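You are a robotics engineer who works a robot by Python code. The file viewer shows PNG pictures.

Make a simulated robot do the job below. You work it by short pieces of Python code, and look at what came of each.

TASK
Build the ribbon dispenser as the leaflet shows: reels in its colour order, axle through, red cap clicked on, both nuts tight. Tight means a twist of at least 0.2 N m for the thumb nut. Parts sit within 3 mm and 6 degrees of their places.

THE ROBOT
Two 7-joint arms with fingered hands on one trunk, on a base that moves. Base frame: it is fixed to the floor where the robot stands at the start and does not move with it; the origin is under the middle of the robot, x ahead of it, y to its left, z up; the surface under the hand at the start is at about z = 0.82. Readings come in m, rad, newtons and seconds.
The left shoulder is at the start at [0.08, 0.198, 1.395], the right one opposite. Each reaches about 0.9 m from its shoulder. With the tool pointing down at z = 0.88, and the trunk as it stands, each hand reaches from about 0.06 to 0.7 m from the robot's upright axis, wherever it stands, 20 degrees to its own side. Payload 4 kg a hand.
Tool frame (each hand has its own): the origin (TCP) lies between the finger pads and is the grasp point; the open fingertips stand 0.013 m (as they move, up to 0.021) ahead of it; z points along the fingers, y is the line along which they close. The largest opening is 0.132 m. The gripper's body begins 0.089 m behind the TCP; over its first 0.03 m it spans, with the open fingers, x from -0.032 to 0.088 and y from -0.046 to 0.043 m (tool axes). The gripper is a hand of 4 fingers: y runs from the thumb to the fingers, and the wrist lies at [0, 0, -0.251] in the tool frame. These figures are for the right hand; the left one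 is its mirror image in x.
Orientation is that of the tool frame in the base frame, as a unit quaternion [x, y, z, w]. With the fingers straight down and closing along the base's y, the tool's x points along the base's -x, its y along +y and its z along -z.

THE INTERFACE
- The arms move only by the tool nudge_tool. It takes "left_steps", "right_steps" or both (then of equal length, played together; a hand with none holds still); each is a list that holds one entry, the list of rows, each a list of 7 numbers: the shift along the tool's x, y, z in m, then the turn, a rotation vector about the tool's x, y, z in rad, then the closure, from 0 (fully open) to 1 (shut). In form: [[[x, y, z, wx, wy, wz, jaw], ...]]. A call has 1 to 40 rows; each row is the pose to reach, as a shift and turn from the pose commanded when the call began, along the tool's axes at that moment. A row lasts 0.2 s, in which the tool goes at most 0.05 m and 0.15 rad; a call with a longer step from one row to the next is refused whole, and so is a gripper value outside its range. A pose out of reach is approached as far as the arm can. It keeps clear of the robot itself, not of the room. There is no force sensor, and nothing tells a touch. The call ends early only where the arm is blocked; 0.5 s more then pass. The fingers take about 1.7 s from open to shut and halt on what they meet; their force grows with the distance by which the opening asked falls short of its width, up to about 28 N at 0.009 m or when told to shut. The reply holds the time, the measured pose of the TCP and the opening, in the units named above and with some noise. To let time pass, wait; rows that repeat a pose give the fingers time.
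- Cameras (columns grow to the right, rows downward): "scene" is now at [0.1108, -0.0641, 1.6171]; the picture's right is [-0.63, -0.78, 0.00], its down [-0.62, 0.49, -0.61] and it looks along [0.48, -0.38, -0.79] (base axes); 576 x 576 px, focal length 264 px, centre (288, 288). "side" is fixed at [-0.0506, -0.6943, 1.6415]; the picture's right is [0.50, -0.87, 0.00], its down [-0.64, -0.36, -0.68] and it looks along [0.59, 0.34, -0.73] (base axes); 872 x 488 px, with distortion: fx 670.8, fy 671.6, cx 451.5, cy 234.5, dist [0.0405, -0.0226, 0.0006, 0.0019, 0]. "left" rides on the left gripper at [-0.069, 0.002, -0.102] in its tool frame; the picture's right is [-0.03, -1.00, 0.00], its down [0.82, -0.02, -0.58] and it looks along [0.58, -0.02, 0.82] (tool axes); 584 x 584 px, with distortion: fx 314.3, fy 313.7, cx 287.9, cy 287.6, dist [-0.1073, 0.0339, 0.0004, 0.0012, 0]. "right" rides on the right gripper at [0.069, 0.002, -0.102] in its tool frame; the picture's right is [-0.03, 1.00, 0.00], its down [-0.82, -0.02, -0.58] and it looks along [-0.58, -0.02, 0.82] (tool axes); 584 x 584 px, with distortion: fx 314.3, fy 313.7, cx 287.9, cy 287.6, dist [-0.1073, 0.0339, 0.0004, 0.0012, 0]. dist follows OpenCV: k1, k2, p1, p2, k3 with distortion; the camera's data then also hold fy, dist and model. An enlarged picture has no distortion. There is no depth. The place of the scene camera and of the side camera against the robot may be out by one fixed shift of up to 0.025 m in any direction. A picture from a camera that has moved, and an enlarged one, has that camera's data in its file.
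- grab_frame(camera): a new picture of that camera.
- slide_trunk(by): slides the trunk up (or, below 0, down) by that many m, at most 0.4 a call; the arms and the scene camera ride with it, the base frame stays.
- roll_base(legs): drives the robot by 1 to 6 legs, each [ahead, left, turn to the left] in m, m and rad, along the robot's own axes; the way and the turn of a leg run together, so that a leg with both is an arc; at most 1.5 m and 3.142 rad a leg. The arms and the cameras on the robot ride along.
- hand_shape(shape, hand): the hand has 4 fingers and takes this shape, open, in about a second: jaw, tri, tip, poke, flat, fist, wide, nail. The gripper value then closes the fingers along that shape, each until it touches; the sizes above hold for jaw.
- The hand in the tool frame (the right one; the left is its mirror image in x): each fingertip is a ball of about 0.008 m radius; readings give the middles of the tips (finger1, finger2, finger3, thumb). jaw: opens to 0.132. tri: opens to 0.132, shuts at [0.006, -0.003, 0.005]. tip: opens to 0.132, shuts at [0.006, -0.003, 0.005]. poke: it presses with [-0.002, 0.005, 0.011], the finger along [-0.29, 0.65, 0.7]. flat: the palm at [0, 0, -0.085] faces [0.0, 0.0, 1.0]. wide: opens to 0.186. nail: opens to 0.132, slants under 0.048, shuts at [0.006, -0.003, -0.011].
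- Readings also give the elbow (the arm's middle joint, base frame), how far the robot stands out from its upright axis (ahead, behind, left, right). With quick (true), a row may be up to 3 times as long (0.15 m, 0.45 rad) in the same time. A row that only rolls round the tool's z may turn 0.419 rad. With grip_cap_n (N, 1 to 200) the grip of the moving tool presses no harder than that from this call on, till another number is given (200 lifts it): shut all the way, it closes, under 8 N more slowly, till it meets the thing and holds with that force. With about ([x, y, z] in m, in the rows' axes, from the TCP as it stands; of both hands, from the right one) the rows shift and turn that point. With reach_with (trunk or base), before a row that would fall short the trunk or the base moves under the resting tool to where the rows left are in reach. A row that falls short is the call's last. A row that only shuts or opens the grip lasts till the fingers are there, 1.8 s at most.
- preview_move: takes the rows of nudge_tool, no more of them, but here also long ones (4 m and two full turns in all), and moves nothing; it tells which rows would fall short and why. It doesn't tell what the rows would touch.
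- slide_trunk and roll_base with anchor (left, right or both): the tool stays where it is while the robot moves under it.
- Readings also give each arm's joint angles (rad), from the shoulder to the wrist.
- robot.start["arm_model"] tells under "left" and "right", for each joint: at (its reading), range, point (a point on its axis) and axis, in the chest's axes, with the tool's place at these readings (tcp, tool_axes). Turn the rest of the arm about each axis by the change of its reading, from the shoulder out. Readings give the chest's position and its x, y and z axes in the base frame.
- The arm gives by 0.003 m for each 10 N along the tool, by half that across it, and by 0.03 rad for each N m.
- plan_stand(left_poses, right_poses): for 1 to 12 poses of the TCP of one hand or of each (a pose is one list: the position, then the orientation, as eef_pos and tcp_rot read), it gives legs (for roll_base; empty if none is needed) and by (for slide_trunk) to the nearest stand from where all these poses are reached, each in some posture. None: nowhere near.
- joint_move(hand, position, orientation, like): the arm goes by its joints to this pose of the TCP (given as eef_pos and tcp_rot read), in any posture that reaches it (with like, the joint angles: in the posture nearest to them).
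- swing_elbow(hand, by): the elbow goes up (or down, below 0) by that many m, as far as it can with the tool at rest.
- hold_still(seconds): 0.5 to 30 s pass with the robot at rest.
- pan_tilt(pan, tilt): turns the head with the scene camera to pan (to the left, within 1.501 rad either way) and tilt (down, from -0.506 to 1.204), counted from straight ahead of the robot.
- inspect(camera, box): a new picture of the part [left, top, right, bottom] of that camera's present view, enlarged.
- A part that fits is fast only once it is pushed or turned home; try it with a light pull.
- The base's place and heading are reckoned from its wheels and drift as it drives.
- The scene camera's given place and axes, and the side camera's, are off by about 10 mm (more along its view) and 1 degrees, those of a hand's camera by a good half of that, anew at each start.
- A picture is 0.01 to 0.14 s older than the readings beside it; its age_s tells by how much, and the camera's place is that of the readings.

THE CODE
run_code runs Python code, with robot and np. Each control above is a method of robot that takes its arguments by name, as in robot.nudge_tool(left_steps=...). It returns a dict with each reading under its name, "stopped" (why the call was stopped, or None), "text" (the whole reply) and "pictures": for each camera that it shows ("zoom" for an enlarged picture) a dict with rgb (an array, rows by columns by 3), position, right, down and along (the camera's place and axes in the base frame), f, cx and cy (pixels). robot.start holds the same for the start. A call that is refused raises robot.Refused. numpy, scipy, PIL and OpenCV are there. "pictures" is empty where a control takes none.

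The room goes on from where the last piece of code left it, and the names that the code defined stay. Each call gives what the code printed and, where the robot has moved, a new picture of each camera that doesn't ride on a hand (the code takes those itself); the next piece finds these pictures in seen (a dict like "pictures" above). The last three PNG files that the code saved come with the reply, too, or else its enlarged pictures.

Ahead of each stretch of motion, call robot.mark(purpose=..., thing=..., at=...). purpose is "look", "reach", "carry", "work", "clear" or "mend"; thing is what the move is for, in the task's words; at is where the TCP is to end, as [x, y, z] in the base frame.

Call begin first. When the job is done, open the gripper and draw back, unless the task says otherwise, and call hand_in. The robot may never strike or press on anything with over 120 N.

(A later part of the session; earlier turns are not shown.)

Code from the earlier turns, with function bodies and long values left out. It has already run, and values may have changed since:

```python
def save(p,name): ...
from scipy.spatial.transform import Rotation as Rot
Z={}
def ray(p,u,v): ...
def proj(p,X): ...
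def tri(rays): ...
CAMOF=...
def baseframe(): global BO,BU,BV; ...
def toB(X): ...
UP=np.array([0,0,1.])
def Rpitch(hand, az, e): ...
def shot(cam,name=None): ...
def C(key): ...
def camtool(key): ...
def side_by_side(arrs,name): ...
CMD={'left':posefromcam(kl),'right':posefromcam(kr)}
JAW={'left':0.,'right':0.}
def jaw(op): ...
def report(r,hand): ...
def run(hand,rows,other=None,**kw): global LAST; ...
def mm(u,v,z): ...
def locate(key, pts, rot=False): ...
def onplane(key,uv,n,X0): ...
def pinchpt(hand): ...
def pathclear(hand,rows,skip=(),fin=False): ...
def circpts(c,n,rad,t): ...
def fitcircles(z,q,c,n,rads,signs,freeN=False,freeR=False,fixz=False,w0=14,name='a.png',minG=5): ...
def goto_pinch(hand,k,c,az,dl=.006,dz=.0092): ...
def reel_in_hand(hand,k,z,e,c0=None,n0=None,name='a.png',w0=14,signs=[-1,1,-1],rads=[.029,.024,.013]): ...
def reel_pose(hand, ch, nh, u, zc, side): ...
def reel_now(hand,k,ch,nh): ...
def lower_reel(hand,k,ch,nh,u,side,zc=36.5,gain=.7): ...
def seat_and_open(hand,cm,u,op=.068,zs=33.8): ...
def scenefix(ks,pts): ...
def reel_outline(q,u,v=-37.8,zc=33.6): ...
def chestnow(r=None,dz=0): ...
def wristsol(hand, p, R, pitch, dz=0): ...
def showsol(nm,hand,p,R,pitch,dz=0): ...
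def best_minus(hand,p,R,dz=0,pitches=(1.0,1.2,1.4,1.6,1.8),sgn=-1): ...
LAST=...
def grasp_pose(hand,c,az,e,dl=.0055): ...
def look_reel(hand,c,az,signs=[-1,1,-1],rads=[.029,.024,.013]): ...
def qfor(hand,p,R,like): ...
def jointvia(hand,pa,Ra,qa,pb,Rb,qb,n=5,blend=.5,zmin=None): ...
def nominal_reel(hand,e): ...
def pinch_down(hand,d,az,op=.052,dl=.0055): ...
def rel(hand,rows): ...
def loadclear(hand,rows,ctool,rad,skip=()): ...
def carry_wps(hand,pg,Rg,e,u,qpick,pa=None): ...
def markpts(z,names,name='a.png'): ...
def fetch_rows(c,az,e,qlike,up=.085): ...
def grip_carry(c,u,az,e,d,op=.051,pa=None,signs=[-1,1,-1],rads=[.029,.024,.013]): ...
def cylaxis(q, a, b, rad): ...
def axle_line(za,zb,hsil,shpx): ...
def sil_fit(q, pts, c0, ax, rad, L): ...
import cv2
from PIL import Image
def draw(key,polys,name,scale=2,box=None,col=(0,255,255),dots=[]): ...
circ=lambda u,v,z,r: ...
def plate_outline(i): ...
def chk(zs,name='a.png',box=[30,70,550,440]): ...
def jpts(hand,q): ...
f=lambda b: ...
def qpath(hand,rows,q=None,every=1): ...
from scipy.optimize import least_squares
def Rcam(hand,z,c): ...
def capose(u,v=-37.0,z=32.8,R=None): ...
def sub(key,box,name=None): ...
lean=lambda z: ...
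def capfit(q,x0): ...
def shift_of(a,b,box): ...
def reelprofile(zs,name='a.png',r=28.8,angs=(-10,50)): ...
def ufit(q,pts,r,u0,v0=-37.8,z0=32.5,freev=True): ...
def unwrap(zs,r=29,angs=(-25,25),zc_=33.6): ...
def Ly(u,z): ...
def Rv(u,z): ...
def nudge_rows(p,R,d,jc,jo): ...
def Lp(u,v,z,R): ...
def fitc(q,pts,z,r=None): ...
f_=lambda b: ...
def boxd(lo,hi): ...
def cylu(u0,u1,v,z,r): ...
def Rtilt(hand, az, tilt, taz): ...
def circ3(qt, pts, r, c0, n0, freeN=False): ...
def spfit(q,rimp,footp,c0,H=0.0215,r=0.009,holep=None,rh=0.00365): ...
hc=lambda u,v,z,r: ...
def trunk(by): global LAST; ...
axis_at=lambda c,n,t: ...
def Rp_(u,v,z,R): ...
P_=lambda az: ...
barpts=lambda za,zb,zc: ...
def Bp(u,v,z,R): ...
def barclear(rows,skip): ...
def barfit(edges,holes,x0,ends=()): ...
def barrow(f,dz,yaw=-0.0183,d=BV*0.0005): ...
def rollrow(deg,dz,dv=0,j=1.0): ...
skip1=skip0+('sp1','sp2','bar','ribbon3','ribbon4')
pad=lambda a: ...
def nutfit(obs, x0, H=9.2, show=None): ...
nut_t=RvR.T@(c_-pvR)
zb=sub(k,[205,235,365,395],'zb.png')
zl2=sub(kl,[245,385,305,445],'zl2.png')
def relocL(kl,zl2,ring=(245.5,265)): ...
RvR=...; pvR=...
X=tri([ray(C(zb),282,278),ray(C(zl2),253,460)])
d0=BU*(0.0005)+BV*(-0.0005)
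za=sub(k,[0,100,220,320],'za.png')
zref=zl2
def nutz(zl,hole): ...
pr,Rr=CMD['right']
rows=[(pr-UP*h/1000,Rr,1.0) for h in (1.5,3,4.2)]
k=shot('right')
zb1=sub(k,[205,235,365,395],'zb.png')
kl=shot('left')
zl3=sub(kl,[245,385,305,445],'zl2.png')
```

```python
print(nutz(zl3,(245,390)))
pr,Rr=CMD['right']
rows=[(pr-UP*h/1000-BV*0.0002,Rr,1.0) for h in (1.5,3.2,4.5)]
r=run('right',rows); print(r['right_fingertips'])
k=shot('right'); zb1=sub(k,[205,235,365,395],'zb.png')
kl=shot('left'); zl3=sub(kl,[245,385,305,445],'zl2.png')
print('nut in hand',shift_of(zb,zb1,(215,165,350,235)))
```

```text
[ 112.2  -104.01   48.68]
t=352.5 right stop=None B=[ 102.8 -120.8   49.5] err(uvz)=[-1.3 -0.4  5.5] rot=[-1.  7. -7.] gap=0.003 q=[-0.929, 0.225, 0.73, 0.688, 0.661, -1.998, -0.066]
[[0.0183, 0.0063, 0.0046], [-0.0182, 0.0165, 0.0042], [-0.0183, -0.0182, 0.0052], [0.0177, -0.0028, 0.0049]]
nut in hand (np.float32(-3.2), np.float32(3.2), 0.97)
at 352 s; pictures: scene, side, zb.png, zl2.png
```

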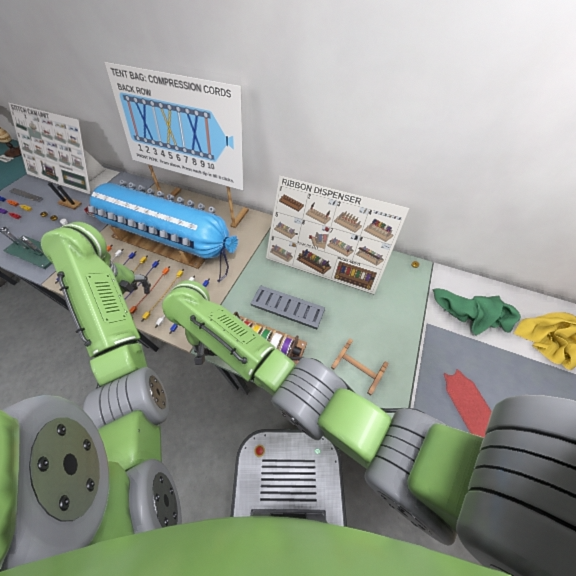

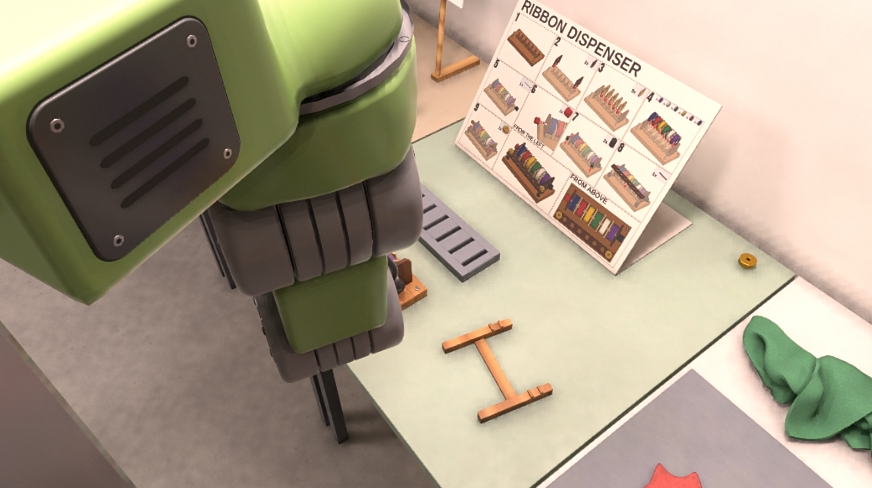

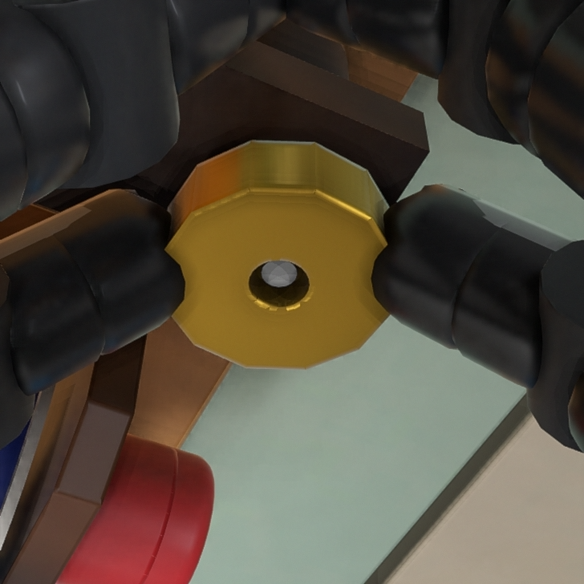

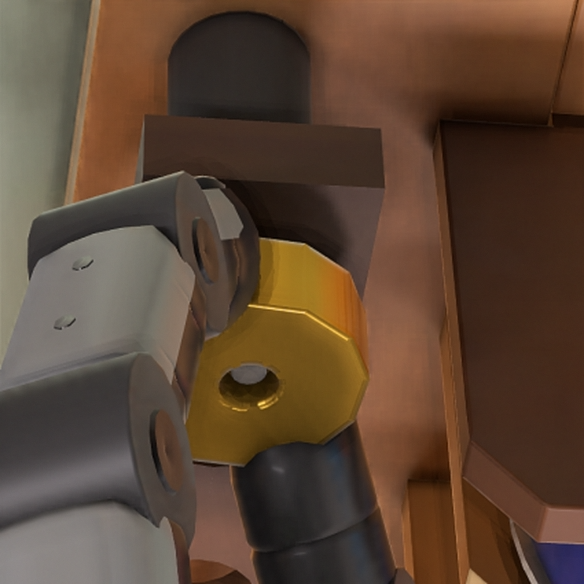

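```python
print(nutz(zl3,(249,385)))
def spin(hand,rows_,piv,**kw):
    """rows_: list of (deg clockwise from above about tool z, dz along tool z in mm, jaw); piv: pivot in tool frame (m)"""
    global LAST
    p0,R0=CMD[hand]
    st=[[0.0,0.0,float(dz)/1000,0.0,0.0,float(np.radians(a)),float(j)] for a,dz,j in rows_]
    if kw.pop('preview',False):
        return robot.preview_move(**{hand+'_steps':[st]},about=[float(x) for x in piv])
    r=robot.nudge_tool(**{hand+'_steps':[st]},about=[float(x) for x in piv],**kw); LAST=r
    a,dz,j=rows_[-1]; R1=R0@Rot.from_rotvec([0,0,np.radians(a)]).as_matrix()
    c=p0+R0@np.array(piv)+R0[:,2]*dz/1000
    CMD[hand]=(c-R1@np.array(piv),R1); JAW[hand]=j
    report(r,hand) if report.__code__.co_varnames[0]=='r' else report(hand,r)
    if r['stopped']: print(r['text'])
    return r
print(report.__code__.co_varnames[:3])
piv=np.array([-0.0201,-0.0004,0.005])
ease=lambda n:(0.5-0.5*np.cos(np.pi*np.arange(1,n+1)/n))*0.5+0.5*np.arange(1,n+1)/n
rows_=[(0,-1.5,1.0),(0,-2.8,1.0)]+[(103*f,-2.8,1.0) for f in ease(9)]
print(np.round(np.radians(np.diff([x[0] for x in rows_])),3))
try:
    g=spin('right',rows_,piv,preview=True); print(g['text'][:300])
except Exception as e: print('ERR',e)
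```

```text
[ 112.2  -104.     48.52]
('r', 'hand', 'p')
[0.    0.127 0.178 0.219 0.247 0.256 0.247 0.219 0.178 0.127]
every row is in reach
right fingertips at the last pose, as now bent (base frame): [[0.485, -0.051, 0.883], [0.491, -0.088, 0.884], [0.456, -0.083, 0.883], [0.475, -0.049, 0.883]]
at 352 s; pictures: scene, side
```

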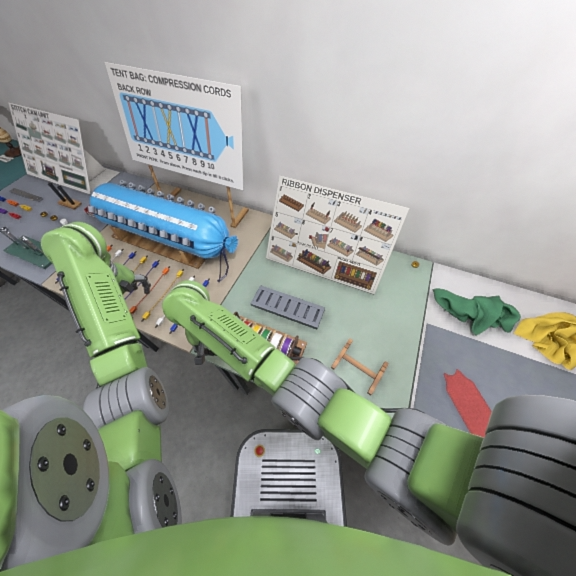

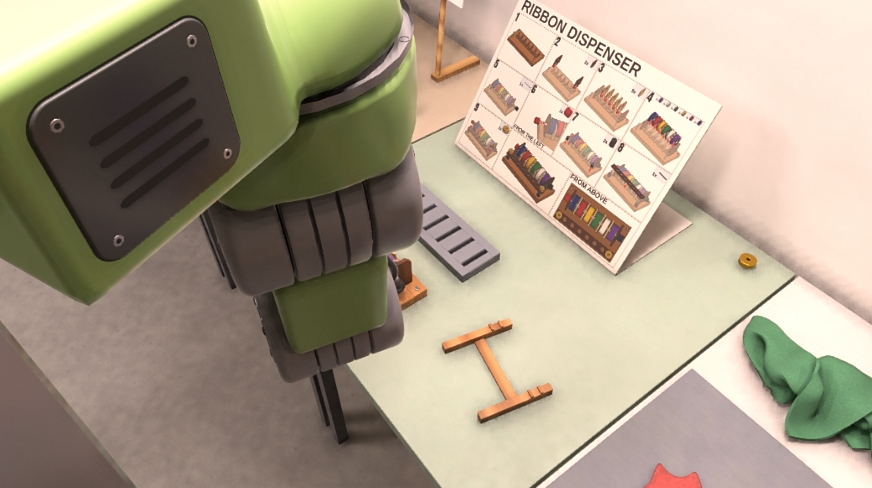

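```python
robot.mark(purpose='work',thing='thumb nut',at=Rp_(112.2,-103.9,39,Rpitch('right',105,90)).tolist())
try:
    r=spin('right',rows_,piv)
except Exception as e:
    print('ERR',repr(e))
print(LAST['right_fingertips'])
k=shot('right','r.png'); zb1=sub(k,[205,235,365,395],'zb.png')
kl=shot('left'); zl3=sub(kl,[245,385,305,445],'zl2.png')
```

```text
ERR Refused('row 4 steps farther than a row can; nothing moved')
[[0.0183, 0.0063, 0.0046], [-0.0182, 0.0165, 0.0042], [-0.0183, -0.0182, 0.0052], [0.0177, -0.0028, 0.0049]]
at 352 s; pictures: scene, side, r.png, zb.png, zl2.png
```

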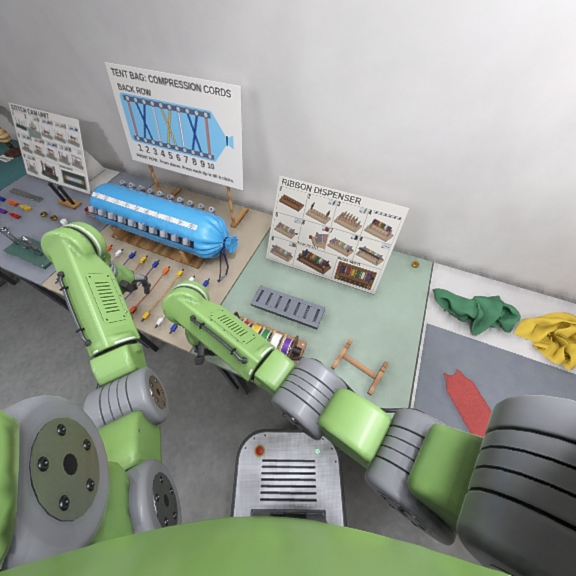

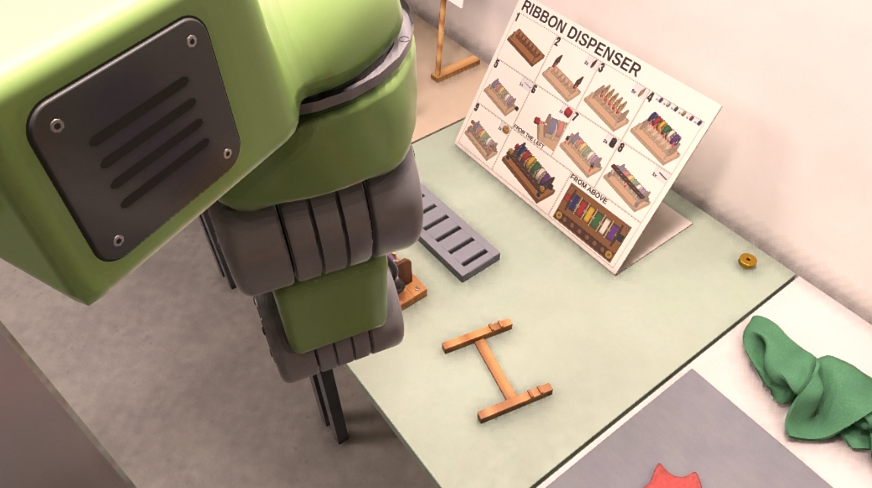

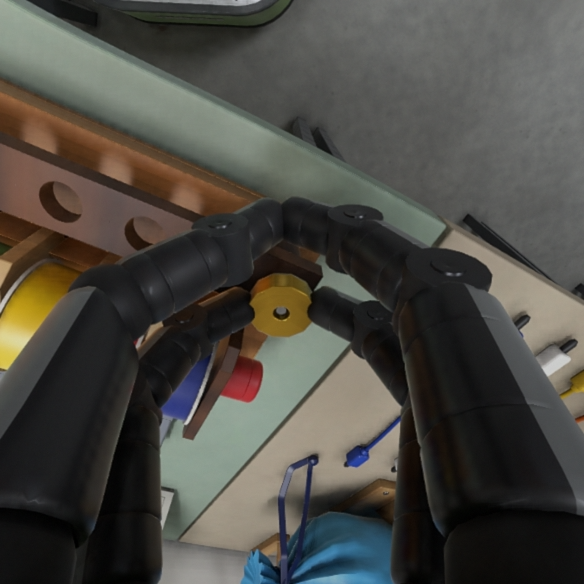

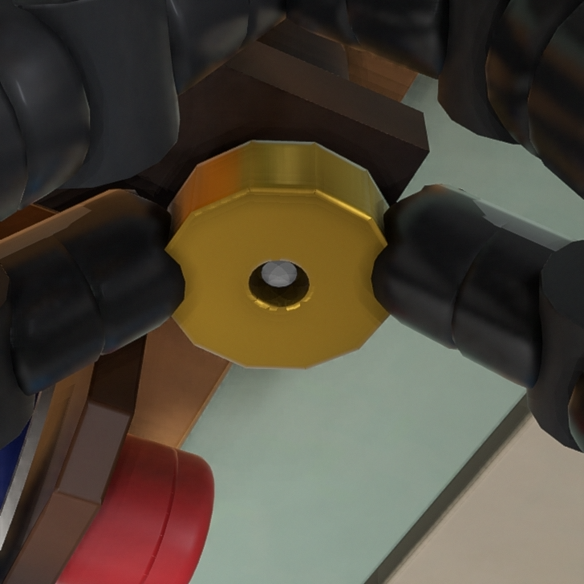

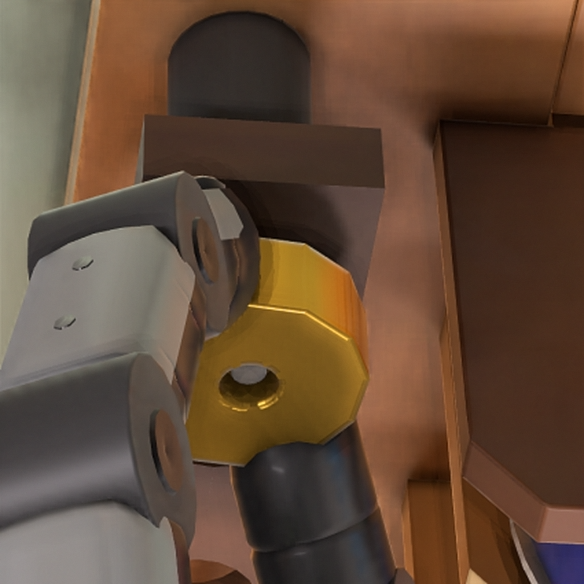

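```python
def fr(n=13):
    w=np.ones(n); w[0]=w[-1]=0.62; return np.cumsum(w)/w.sum()
print(np.radians(103)*np.diff(fr()).max())
rows_=[(0,-1.5,1.0)]+[(103*f,-2.7,1.0) for f in fr()]
r=spin('right',rows_,piv)
print(LAST['right_fingertips'])
k=shot('right','r.png'); zb1=sub(k,[205,235,365,395],'zb.png')
kl=shot('left'); zl3=sub(kl,[245,385,305,445],'zl2.png')
```

```text
0.14687002692435952
t=355.7 right stop=None B=[ 132.4 -107.8   48.6] err(uvz)=[-0.3 -0.4  1.9] rot=[ 3. -5. -7.] gap=0.0034 q=[-0.916, 0.398, 0.744, 0.375, 0.585, -1.84, 1.639]
[[0.0183, 0.0063, 0.0046], [-0.0182, 0.0165, 0.0042], [-0.0183, -0.0182, 0.0052], [0.0177, -0.0028, 0.0049]]
at 356 s; pictures: scene, side, r.png, zb.png, zl2.png
```

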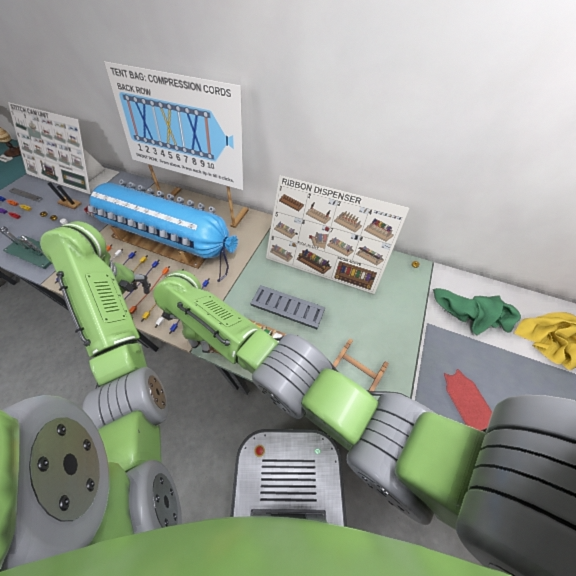

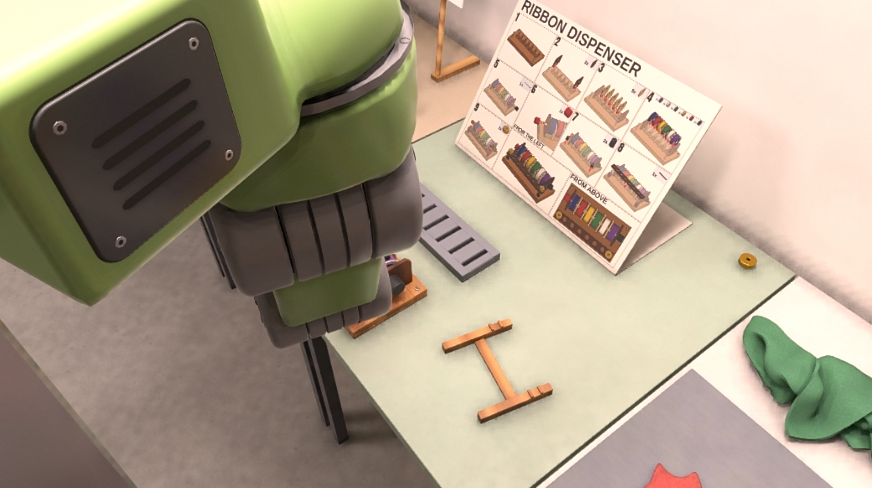

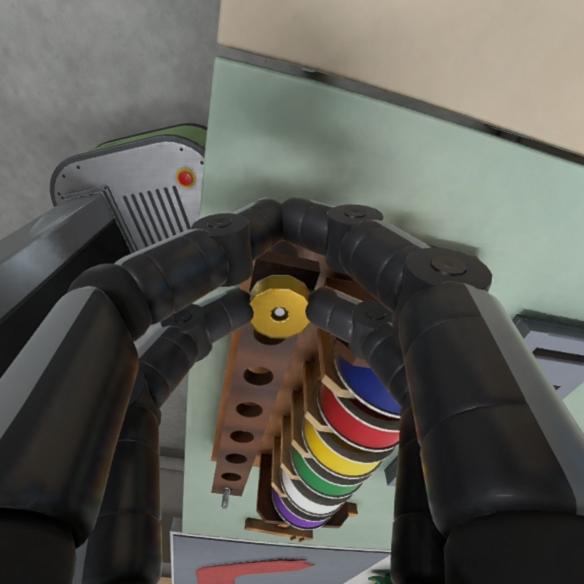

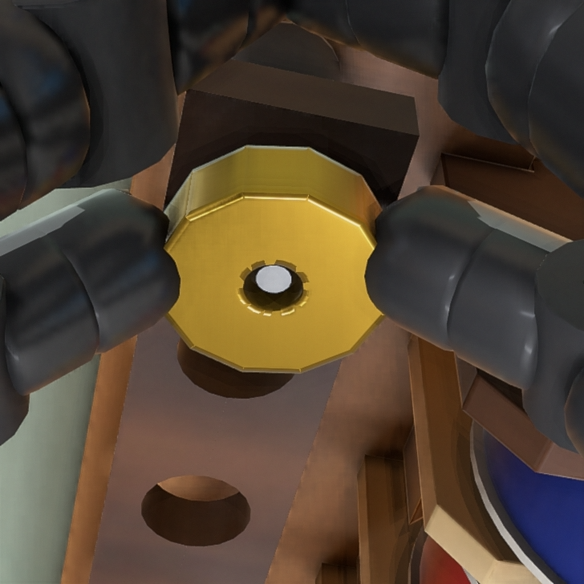

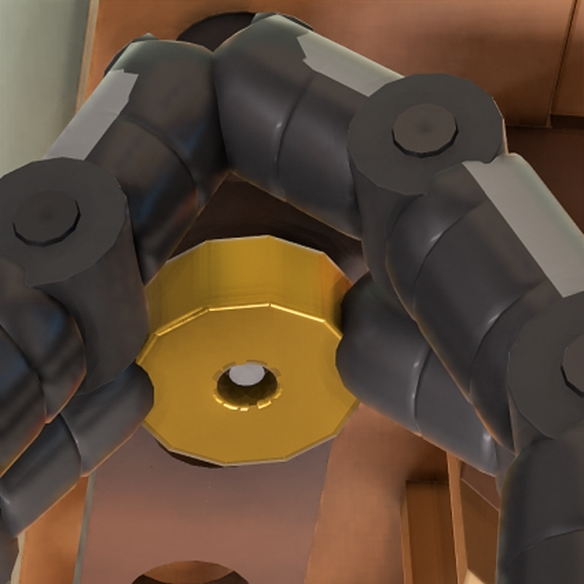

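```python
zr_=[x for x in Z if x.startswith('z') and CAMOF.get(x)=='right' and abs(Z[x]['f']-1125.6)<0.5 and abs(Z[x]['cy']-190.9)<0.5]
zl_=[x for x in Z if x.startswith('z') and CAMOF.get(x)=='left' and abs(Z[x]['f']-Z[zl3]['f'])<0.5]
def crop(key,c,h=45,s=6):
    im=Z[key]['rgb'][c[1]-h:c[1]+h,c[0]-h:c[0]+h]; return cv2.resize(im,None,fx=s,fy=s,interpolation=cv2.INTER_CUBIC)
Image.fromarray(np.vstack([np.hstack([crop(zr_[-2],(279,284)),crop(zr_[-1],(273,287))]),np.hstack([crop(zl_[-2],(249,385)),crop(zl_[-1],(247,385))])])).save('a.png')
```

```text
at 356 s; pictures: a.png
```

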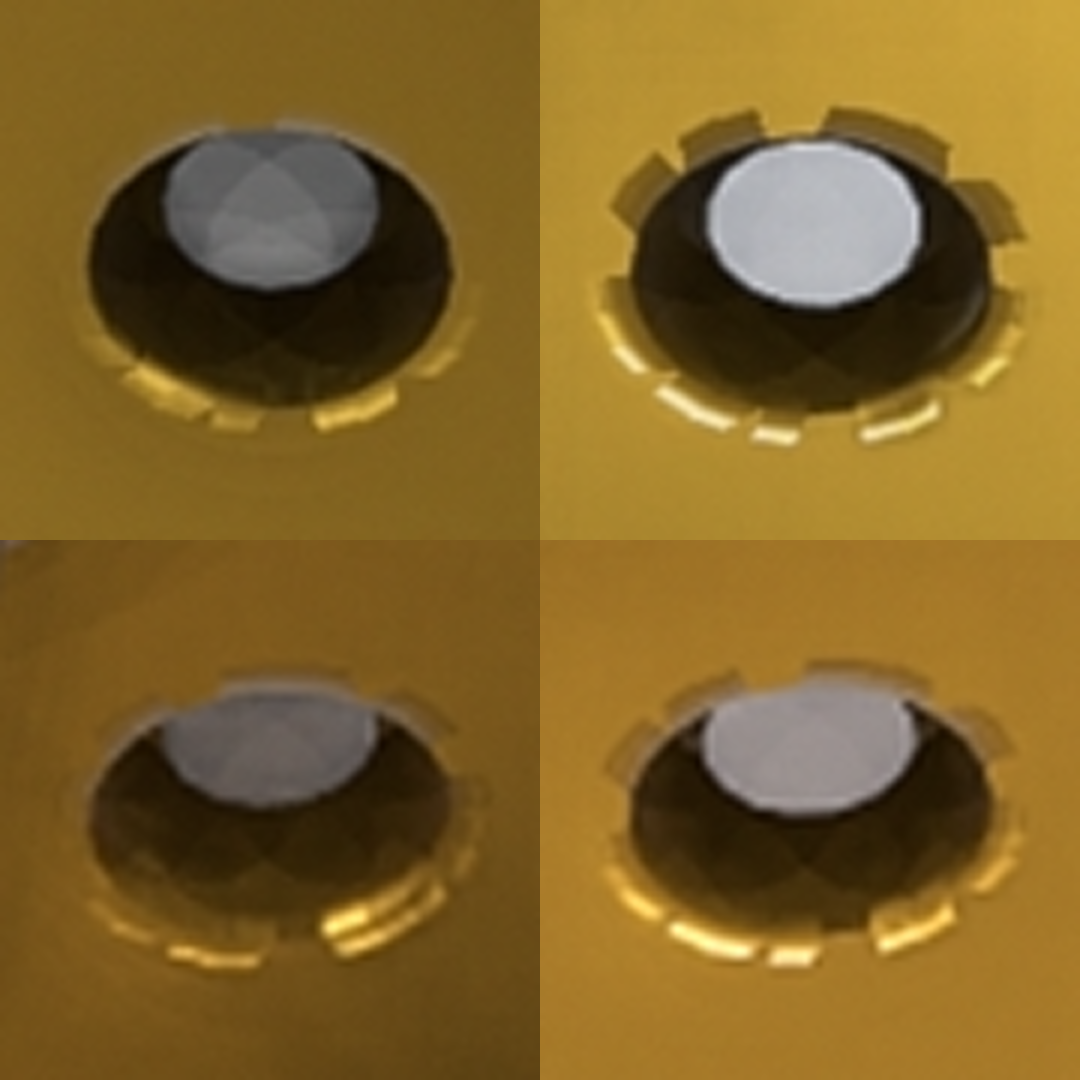

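```python
rows_=[(0,-0.5,jaw(0.040))]
r=spin('right',[(0,0,jaw(0.040))],piv); print(r['right_fingertips'])
assert min(abs(t[1]) for t in r['right_fingertips'])>0.025
w=fr(8)
r=spin('right',[(-57*f,1.0*f,jaw(0.040-0.008*f**3)) for f in w],piv); print(r['right_fingertips'])
k=shot('right'); zb=sub(k,[205,235,365,395],'zb.png'); zh=sub(k,[252,282,306,336],'zh.png')
```

```text
t=357.0 right stop=None B=[ 132.3 -107.6   48.3] err(uvz)=[-0.4 -0.2  1.6] rot=[ 3. -1.  0.] gap=0.041 q=[-0.918, 0.394, 0.745, 0.38, 0.583, -1.841, 1.634]
[[0.0176, 0.0281, 0.005], [-0.0182, 0.028, 0.005], [-0.0182, -0.028, 0.0046], [0.0186, -0.028, 0.0055]]
t=359.1 right stop=None B=[ 118.2 -120.8   48.8] err(uvz)=[-1.5  0.8  3.1] rot=[ 0.  2. -3.] gap=0.0308 q=[-0.935, 0.293, 0.761, 0.527, 0.623, -1.923, 0.702]
[[0.0182, 0.0233, 0.0049], [-0.018, 0.0235, 0.0049], [-0.0176, -0.0241, 0.0049], [0.0178, -0.0239, 0.0045]]
at 359 s; pictures: scene, side, zb.png, zh.png
```

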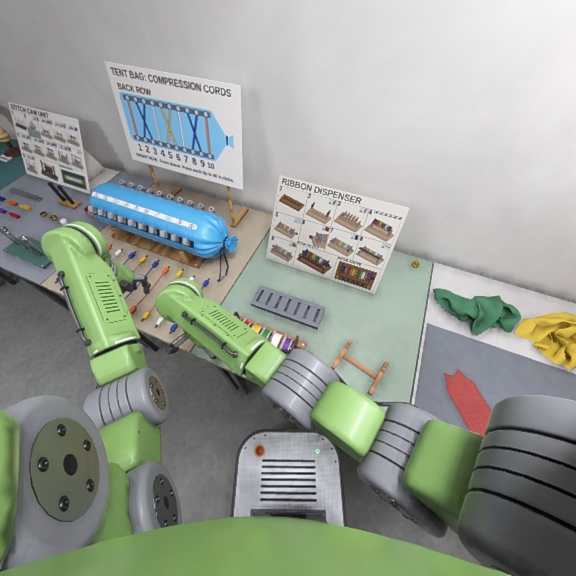

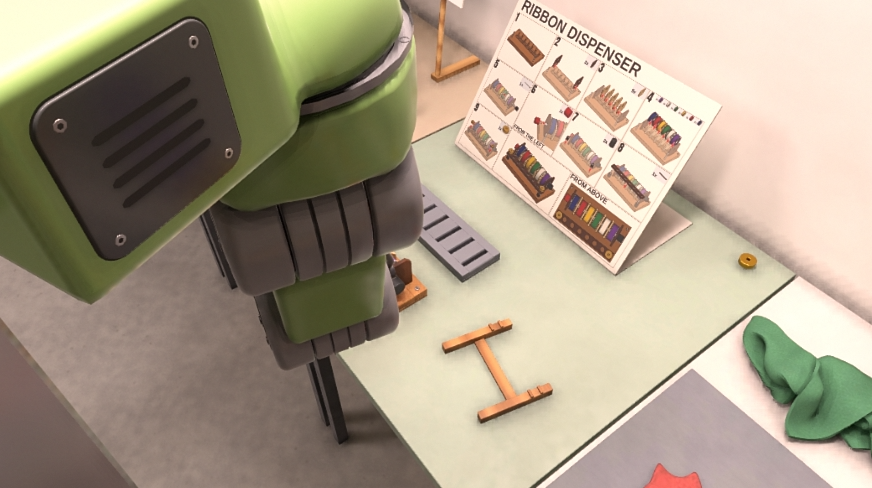

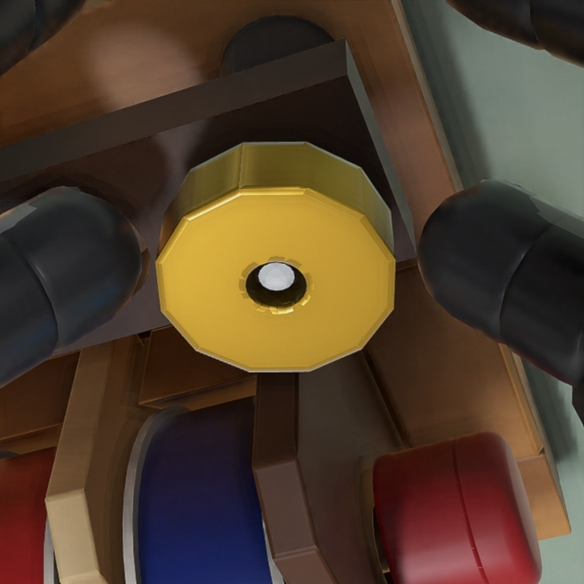

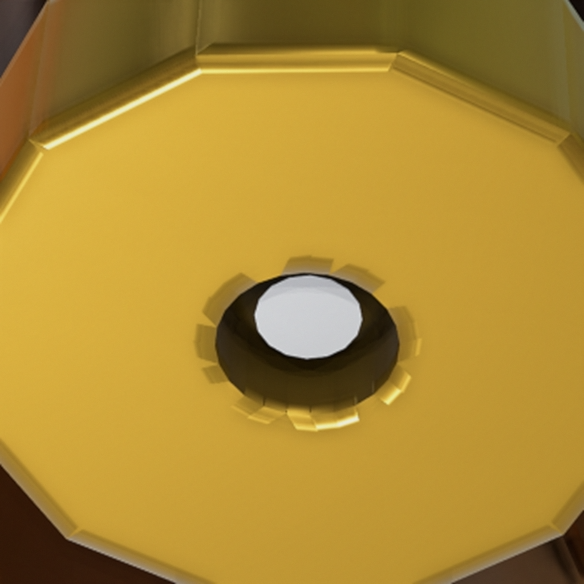

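```python
def nut_in_tool(zb,tv,bv=None,z0=0.002):
    qt=camtool(zb)
    def resid(x):
        out=[]
        for pts,dz in ((tv,0),(bv or [],9.2)):
            P=np.array([proj(qt,np.array([x[0]+13.5*np.cos(t),x[1]+13.5*np.sin(t),x[2]+dz])/1000) for t in x[3]+np.arange(12)*np.pi/6])
            for pt in pts:
                d=P-np.array(pt); out+=list(d[np.argmin((d**2).sum(1))])
        return np.array(out)
    best=None
    for th in range(0,30,5):
        s=least_squares(resid,[-19,0,z0*1000,np.radians(th)],x_scale=[1,1,1,.05])
        if best is None or s.cost<best.cost: best=s
    x=best.x; print('nut in tool',np.round(x[:2],2),'top z',round(x[2]-0.4,2),'phase',round(np.degrees(x[3])%30,1),'res',round(float(np.abs(best.fun).max()),1))
    return np.array([x[0],x[1],x[2]-0.4]),np.degrees(x[3])%30
N,ph=nut_in_tool(zb,[(158,257),(184,215),(239,188),(307,189),(364,220),(394,264),(394,311),(364,350),(309,372),(245,370),(190,345),(161,304)],[(190,168),(244,142),(306,142),(361,171),(391,213)])
def oval(N,tips,loops,dz0,dz1,rho=19.4,far=141,near=25):
    """shifts (mm, tool frame) that roll the nut clockwise; starts and ends with the nut midway between the tips"""
    yl,yr=tips; xb=-17.9
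    def sh(side,th,r):
        t=np.radians(th); return np.array([N[0]+r*np.cos(t)-xb,N[1]+r*np.sin(t)-(yl if side>0 else yr)])
    L=[(near,24.0),(near+10,rho+0.6),(near+34,rho),(near+58,rho),(near+82,rho),(far-11,rho),(far,23.3)]
    Rr_=[(360-far,23.3),(360-far+11,rho+0.5),(360-far+35,rho),(360-far+59,rho),(360-far+83,rho),(360-near-9,rho),(360-near,24.0)]
    P=[sh(1,92,rho+0.6),sh(1,112,rho),sh(1,far-11,rho),sh(1,far,23.3)]
    for i in range(loops):
        P+=[sh(-1,*a) for a in Rr_]
        P.append((sh(-1,*Rr_[-1])+sh(1,*L[0]))/2)
        P+=[sh(1,*a) for a in (L if i<loops-1 else L[:3]+[(near+57,rho+0.3)])]
    P.append(np.array([N[0]-xb,N[1]-(yl+yr)/2]))
    zz=np.linspace(dz0,dz1,len(P))
    return [np.r_[p,z] for p,z in zip(P,zz)]
def run_oval(hand,S,check=True):
    p0,R0=CMD[hand]; rows=[(p0+R0@(s/1000),R0,JAW[hand]) for s in S]
    return rows
S=oval(N,(23.5,-24.0),1,N[2]+3.5-5,N[2]+3.5-5+0.8)
print(np.round(S,1))
rows=run_oval('right',S)
# true pose: nut on the stud's axis
Rr=CMD['right'][1]; tru=mm(112.2,-103.9,48.1)-Rr@(N/1000)-CMD['right'][0]; print('true-cmd',np.round([tru@BU,tru@BV,tru@UP],4))
print(pathclear('right',[(p+tru,R,j) for p,R,j in rows],skip1+('nut1','stud1')))
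print([np.round(np.hypot(18+s[0]-N[0],y+s[1]-N[1]),1) for s in S for y in (23.5,-24) if np.hypot(18+s[0]-N[0],y+s[1]-N[1])<28])
```

```text
nut in tool [-19.29  -0.6 ] top z 0.76 phase 17.1 res 5.7
[[ -2.1  -4.1  -0.7]
 [ -8.7  -6.1  -0.7]
 [-13.9  -9.2  -0.6]
 [-19.5  -9.4  -0.6]
 [-19.5   8.7  -0.5]
 [-14.2   8.2  -0.5]
 [ -6.7   4.8  -0.4]
 [  1.3   4.2  -0.4]
 [  8.9   6.9  -0.3]
 [ 14.7  12.6  -0.3]
 [ 20.4  13.3  -0.2]
 [ 20.4  -0.3  -0.2]
 [ 20.4 -14.   -0.1]
 [ 15.  -12.6  -0.1]
 [  8.6  -7.5  -0. ]
 [  1.3  -4.6   0. ]
 [ -1.4  -0.3   0.1]]
true-cmd [-0.001  -0.0005  0.0032]
[(4.8, 16, 'baron', 'fingerFar'), (4.9, 15, 'baron', 'fingerFar')]
[np.float64(27.7), np.float64(23.1), np.float64(23.1), np.float64(27.7)]
at 359 s; pictures: none, as the robot has not moved
```

```python
r=run('right',rows); print(r['right_fingertips'])
k=shot('right'); zb=sub(k,[205,235,365,395],'zb.png'); zh2=sub(k,[252,282,306,336])
side_by_side([C(zh)['rgb'],C(zh2)['rgb']],'a.png')
```

```text
t=363.0 right stop=None B=[ 119.  -120.1   47.7] err(uvz)=[-0.   0.2  2.1] rot=[ 2. -0. -5.] gap=0.0307 q=[-0.934, 0.286, 0.78, 0.51, 0.621, -1.918, 0.7]
[[0.0182, 0.0233, 0.0049], [-0.0184, 0.0241, 0.0043], [-0.0177, -0.0237, 0.0065], [0.018, -0.0238, 0.0058]]
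at 363 s; pictures: scene, side, zb.png, a.png
```

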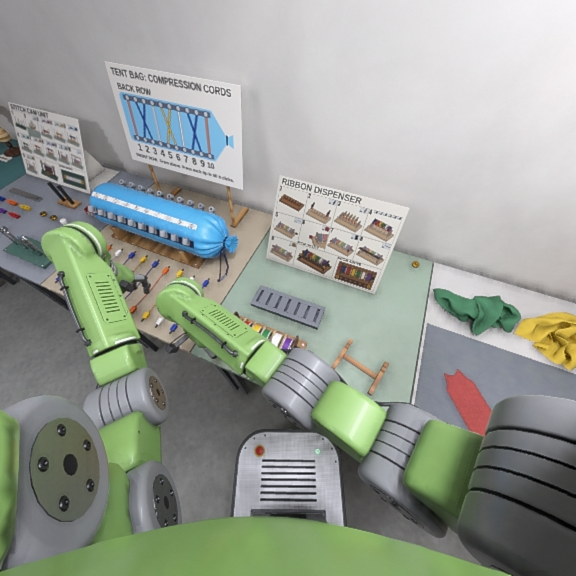

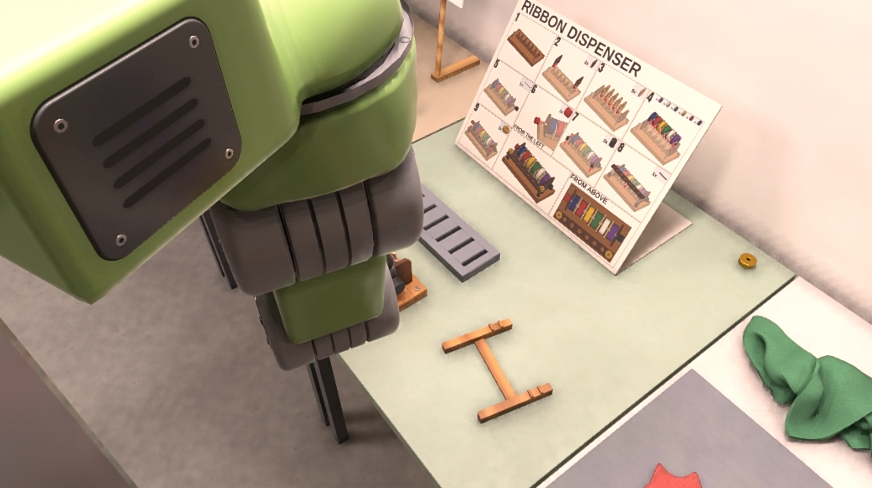

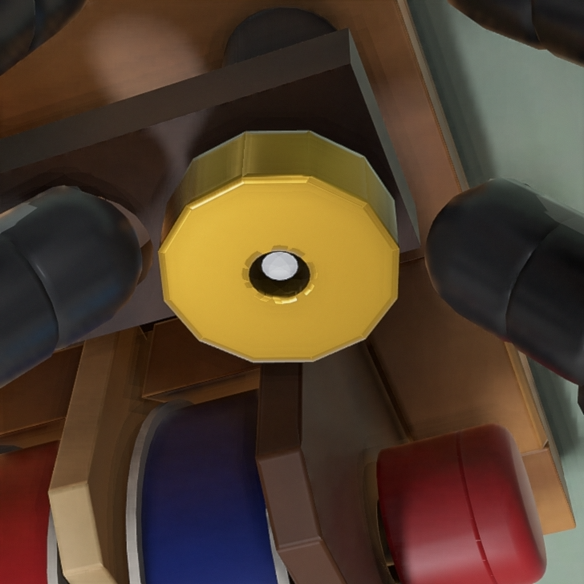

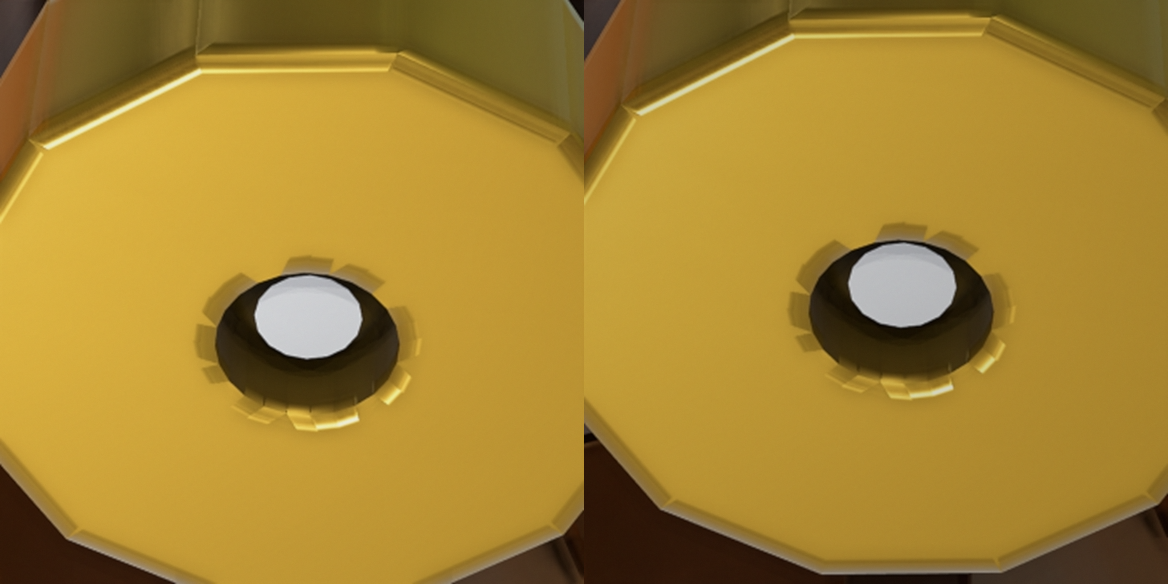

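```python
sft=shift_of(zr_[-1] if False else [x for x in Z if x.startswith('z') and CAMOF.get(x)=='right' and abs(Z[x]['f']-1125.6)<0.5][-2],zb,(200,200,360,350)); print(sft)
# centre: mean of the two stops (the arm rests slightly differently after each approach)
N2=np.array([-17.9-0.3,-0.3+0.35+0.0,N[2]+0.2])
S=oval(N2,(23.7,-23.8),1,-0.3,0.4,rho=17.0,far=142,near=25)
rows=run_oval('right',S); print(np.round(S,1).tolist())
print(pathclear('right',[(p+tru,R,j) for p,R,j in rows],skip1+('nut1','stud1','baron')))
r=run('right',rows); print(r['right_fingertips'])
k=shot('right'); zb=sub(k,[205,235,365,395],'zb.png'); zh3=sub(k,[252,282,306,336])
side_by_side([C(zh2)['rgb'],C(zh3)['rgb']],'a.png')
```

```text
(np.float32(3.3), np.float32(-10.8), 0.99)
[[-0.9, -6.1, -0.3], [-6.7, -7.9, -0.3], [-11.5, -10.8, -0.2], [-18.7, -9.3, -0.2], [-18.7, 9.5, -0.1], [-11.8, 10.6, -0.1], [-5.3, 7.6, -0.0], [1.8, 7.0, 0.0], [8.5, 9.3, 0.0], [13.8, 14.3, 0.1], [21.5, 13.7, 0.1], [21.5, 0.1, 0.2], [21.5, -13.5, 0.2], [14.1, -13.6, 0.3], [8.5, -9.1, 0.3], [2.1, -6.5, 0.4], [-0.3, 0.1, 0.4]]
[(5.6, 4, 'plate1', 'fingerFar'), (7.5, 3, 'plate1', 'fingerFar')]
t=366.8 right stop=None B=[ 119.3 -121.4   48.2] err(uvz)=[ 0.3 -1.3  3. ] rot=[ 4. -0. -8.] gap=0.0313 q=[-0.935, 0.288, 0.791, 0.49, 0.616, -1.908, 0.695]
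[[0.0182, 0.0233, 0.0049], [-0.0184, 0.0241, 0.0043], [-0.0177, -0.0234, 0.0046], [0.018, -0.0238, 0.0058]]
at 367 s; pictures: scene, side, zb.png, a.png
```

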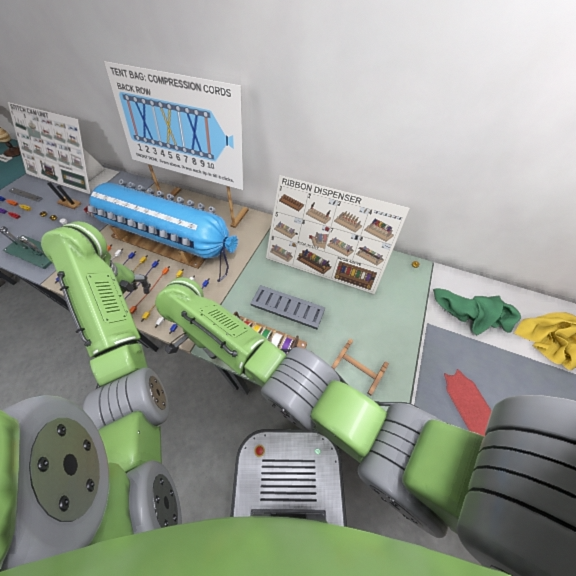

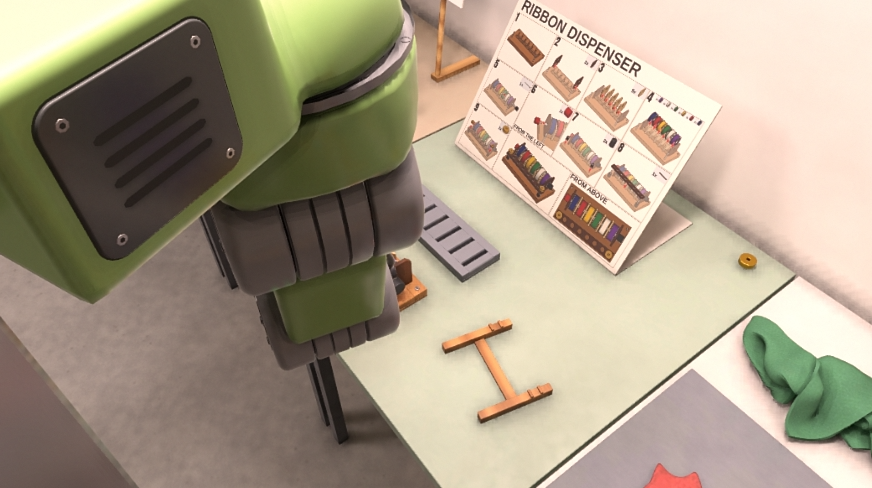

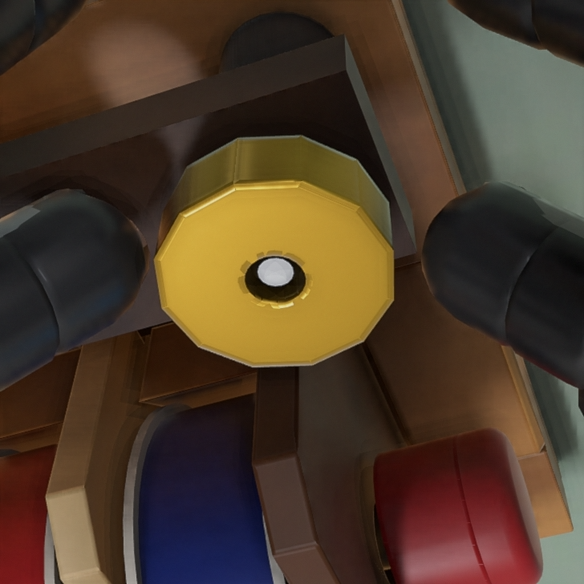

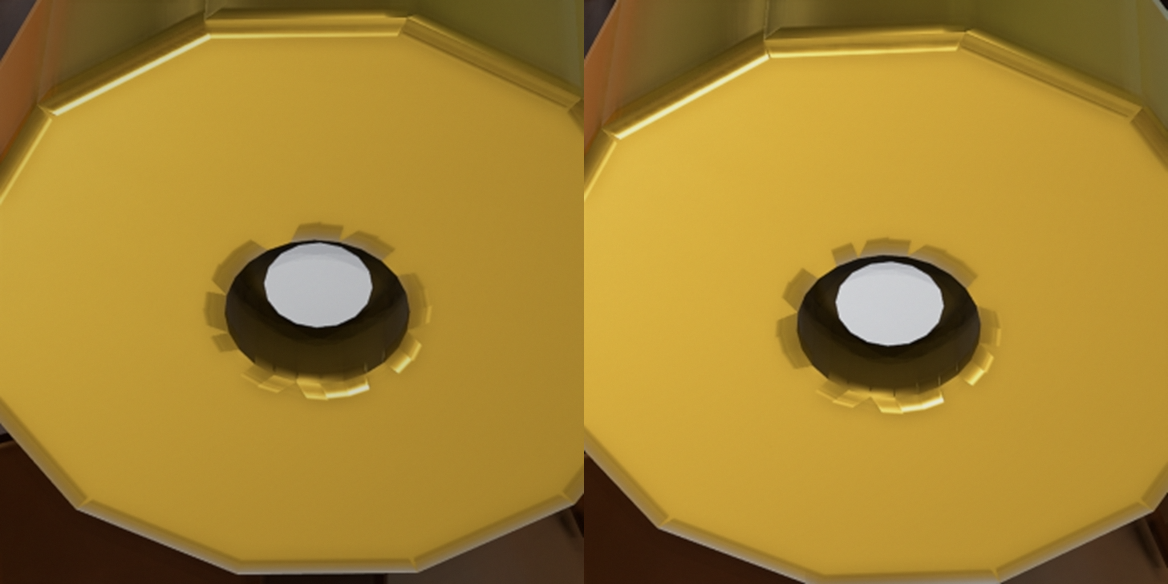

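```python
import inspect as _i
k=shot('right','a.png'); zh0=sub(k,[205,235,365,395],'b.png')
kl=shot('left'); zl0=sub(kl,[245,385,305,445],'c.png')
print(toB(CMD['right'][0])*1000)
```

```text
[ 119.0138 -120.0165   45.2413]
at 367 s; pictures: a.png, b.png, c.png
```

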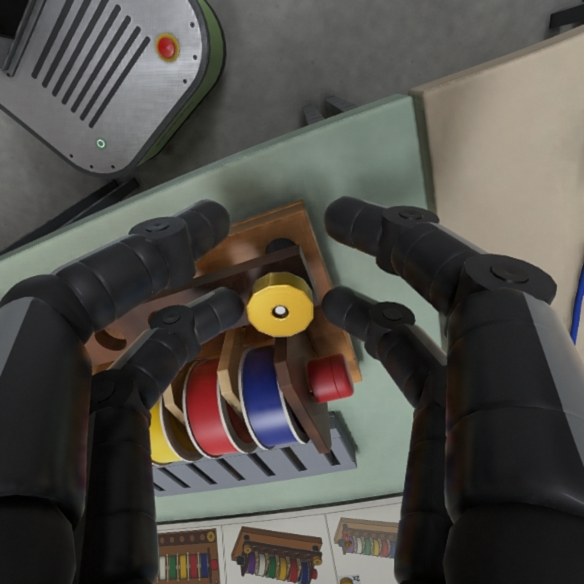

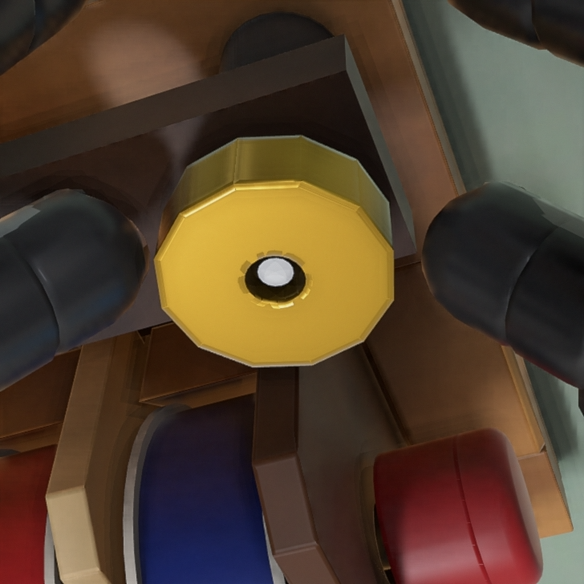

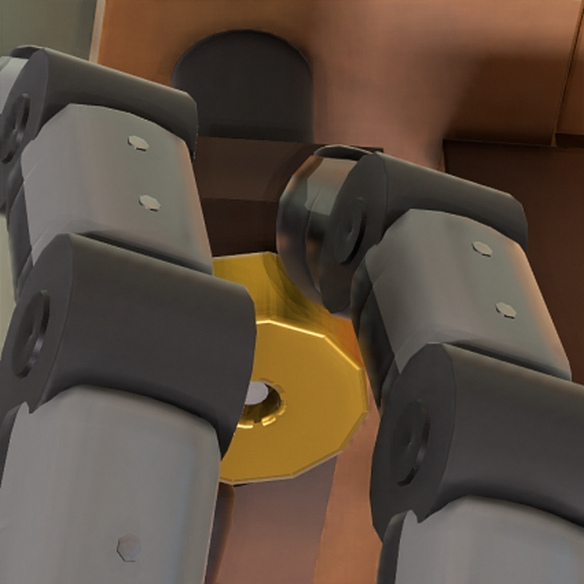

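```python
ks_=[x for x in Z.keys()]
print(ks_[-30:])
lefts=[x for x in ks_ if x.startswith('left')][-8:]
for x in lefts: print(x, np.round(Z[x]['position'],4), Z[x]['rgb'].shape, Z[x]['f'])
save(Z[kl],'a.png')
```

```text
['z547', 'right548', 'z549', 'left550', 'z551', 'right552', 'z553', 'left554', 'z555', 'right556', 'z557', 'left558', 'z559', 'right560', 'z561', 'left562', 'z563', 'right564', 'z565', 'z566', 'right567', 'z568', 'z569', 'right570', 'z571', 'z572', 'right573', 'z574', 'left575', 'z576']
left533 [0.544  0.1806 1.1077] (584, 584, 3) 314.3
left540 [0.5455 0.1802 1.1073] (584, 584, 3) 314.3
left546 [0.5454 0.1798 1.1076] (584, 584, 3) 314.3
left550 [0.5456 0.1799 1.1075] (584, 584, 3) 314.3
left554 [0.5442 0.1792 1.1074] (584, 584, 3) 314.3
left558 [0.5442 0.1792 1.1074] (584, 584, 3) 314.3
left562 [0.5445 0.1793 1.1073] (584, 584, 3) 314.3
left575 [0.5445 0.1793 1.1081] (584, 584, 3) 314.3
at 367 s; pictures: a.png
```

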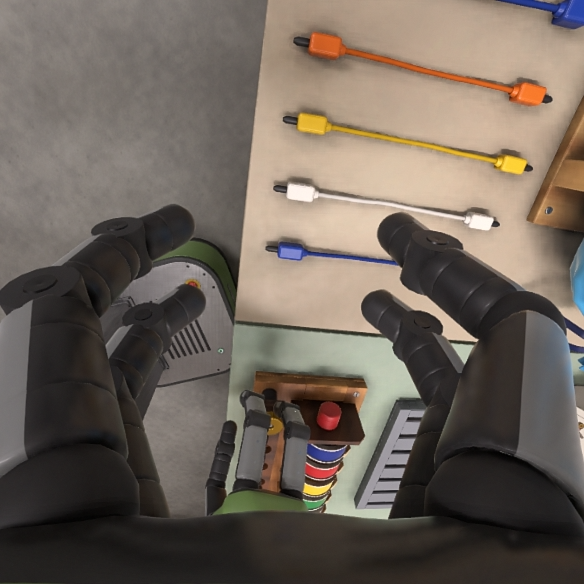

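```python
for x in lefts[:-1]:
    print(x, shift_of(x,kl,(320,372,372,440)), shift_of(x,kl,(265,170,330,265)))
zz=sub(kl,[230,350,400,520],'a.png')
```

```text
left533 (np.float32(0.7), np.float32(1.8), 0.99) (np.float32(0.3), np.float32(0.9), 0.99)
left540 (np.float32(0.8), np.float32(1.7), 0.99) (np.float32(0.5), np.float32(1.1), 0.98)
left546 (np.float32(0.8), np.float32(2.0), 0.99) (np.float32(0.9), np.float32(1.6), 0.98)
left550 (np.float32(0.9), np.float32(1.8), 0.99) (np.float32(0.7), np.float32(1.4), 0.98)
left554 (np.float32(0.5), np.float32(2.1), 0.98) (np.float32(0.3), np.float32(1.9), 0.98)
left558 (np.float32(0.5), np.float32(2.1), 0.98) (np.float32(0.3), np.float32(1.9), 0.99)
left562 (np.float32(0.7), np.float32(2.1), 0.99) (np.float32(0.7), np.float32(1.8), 0.98)
at 367 s; pictures: a.png
```

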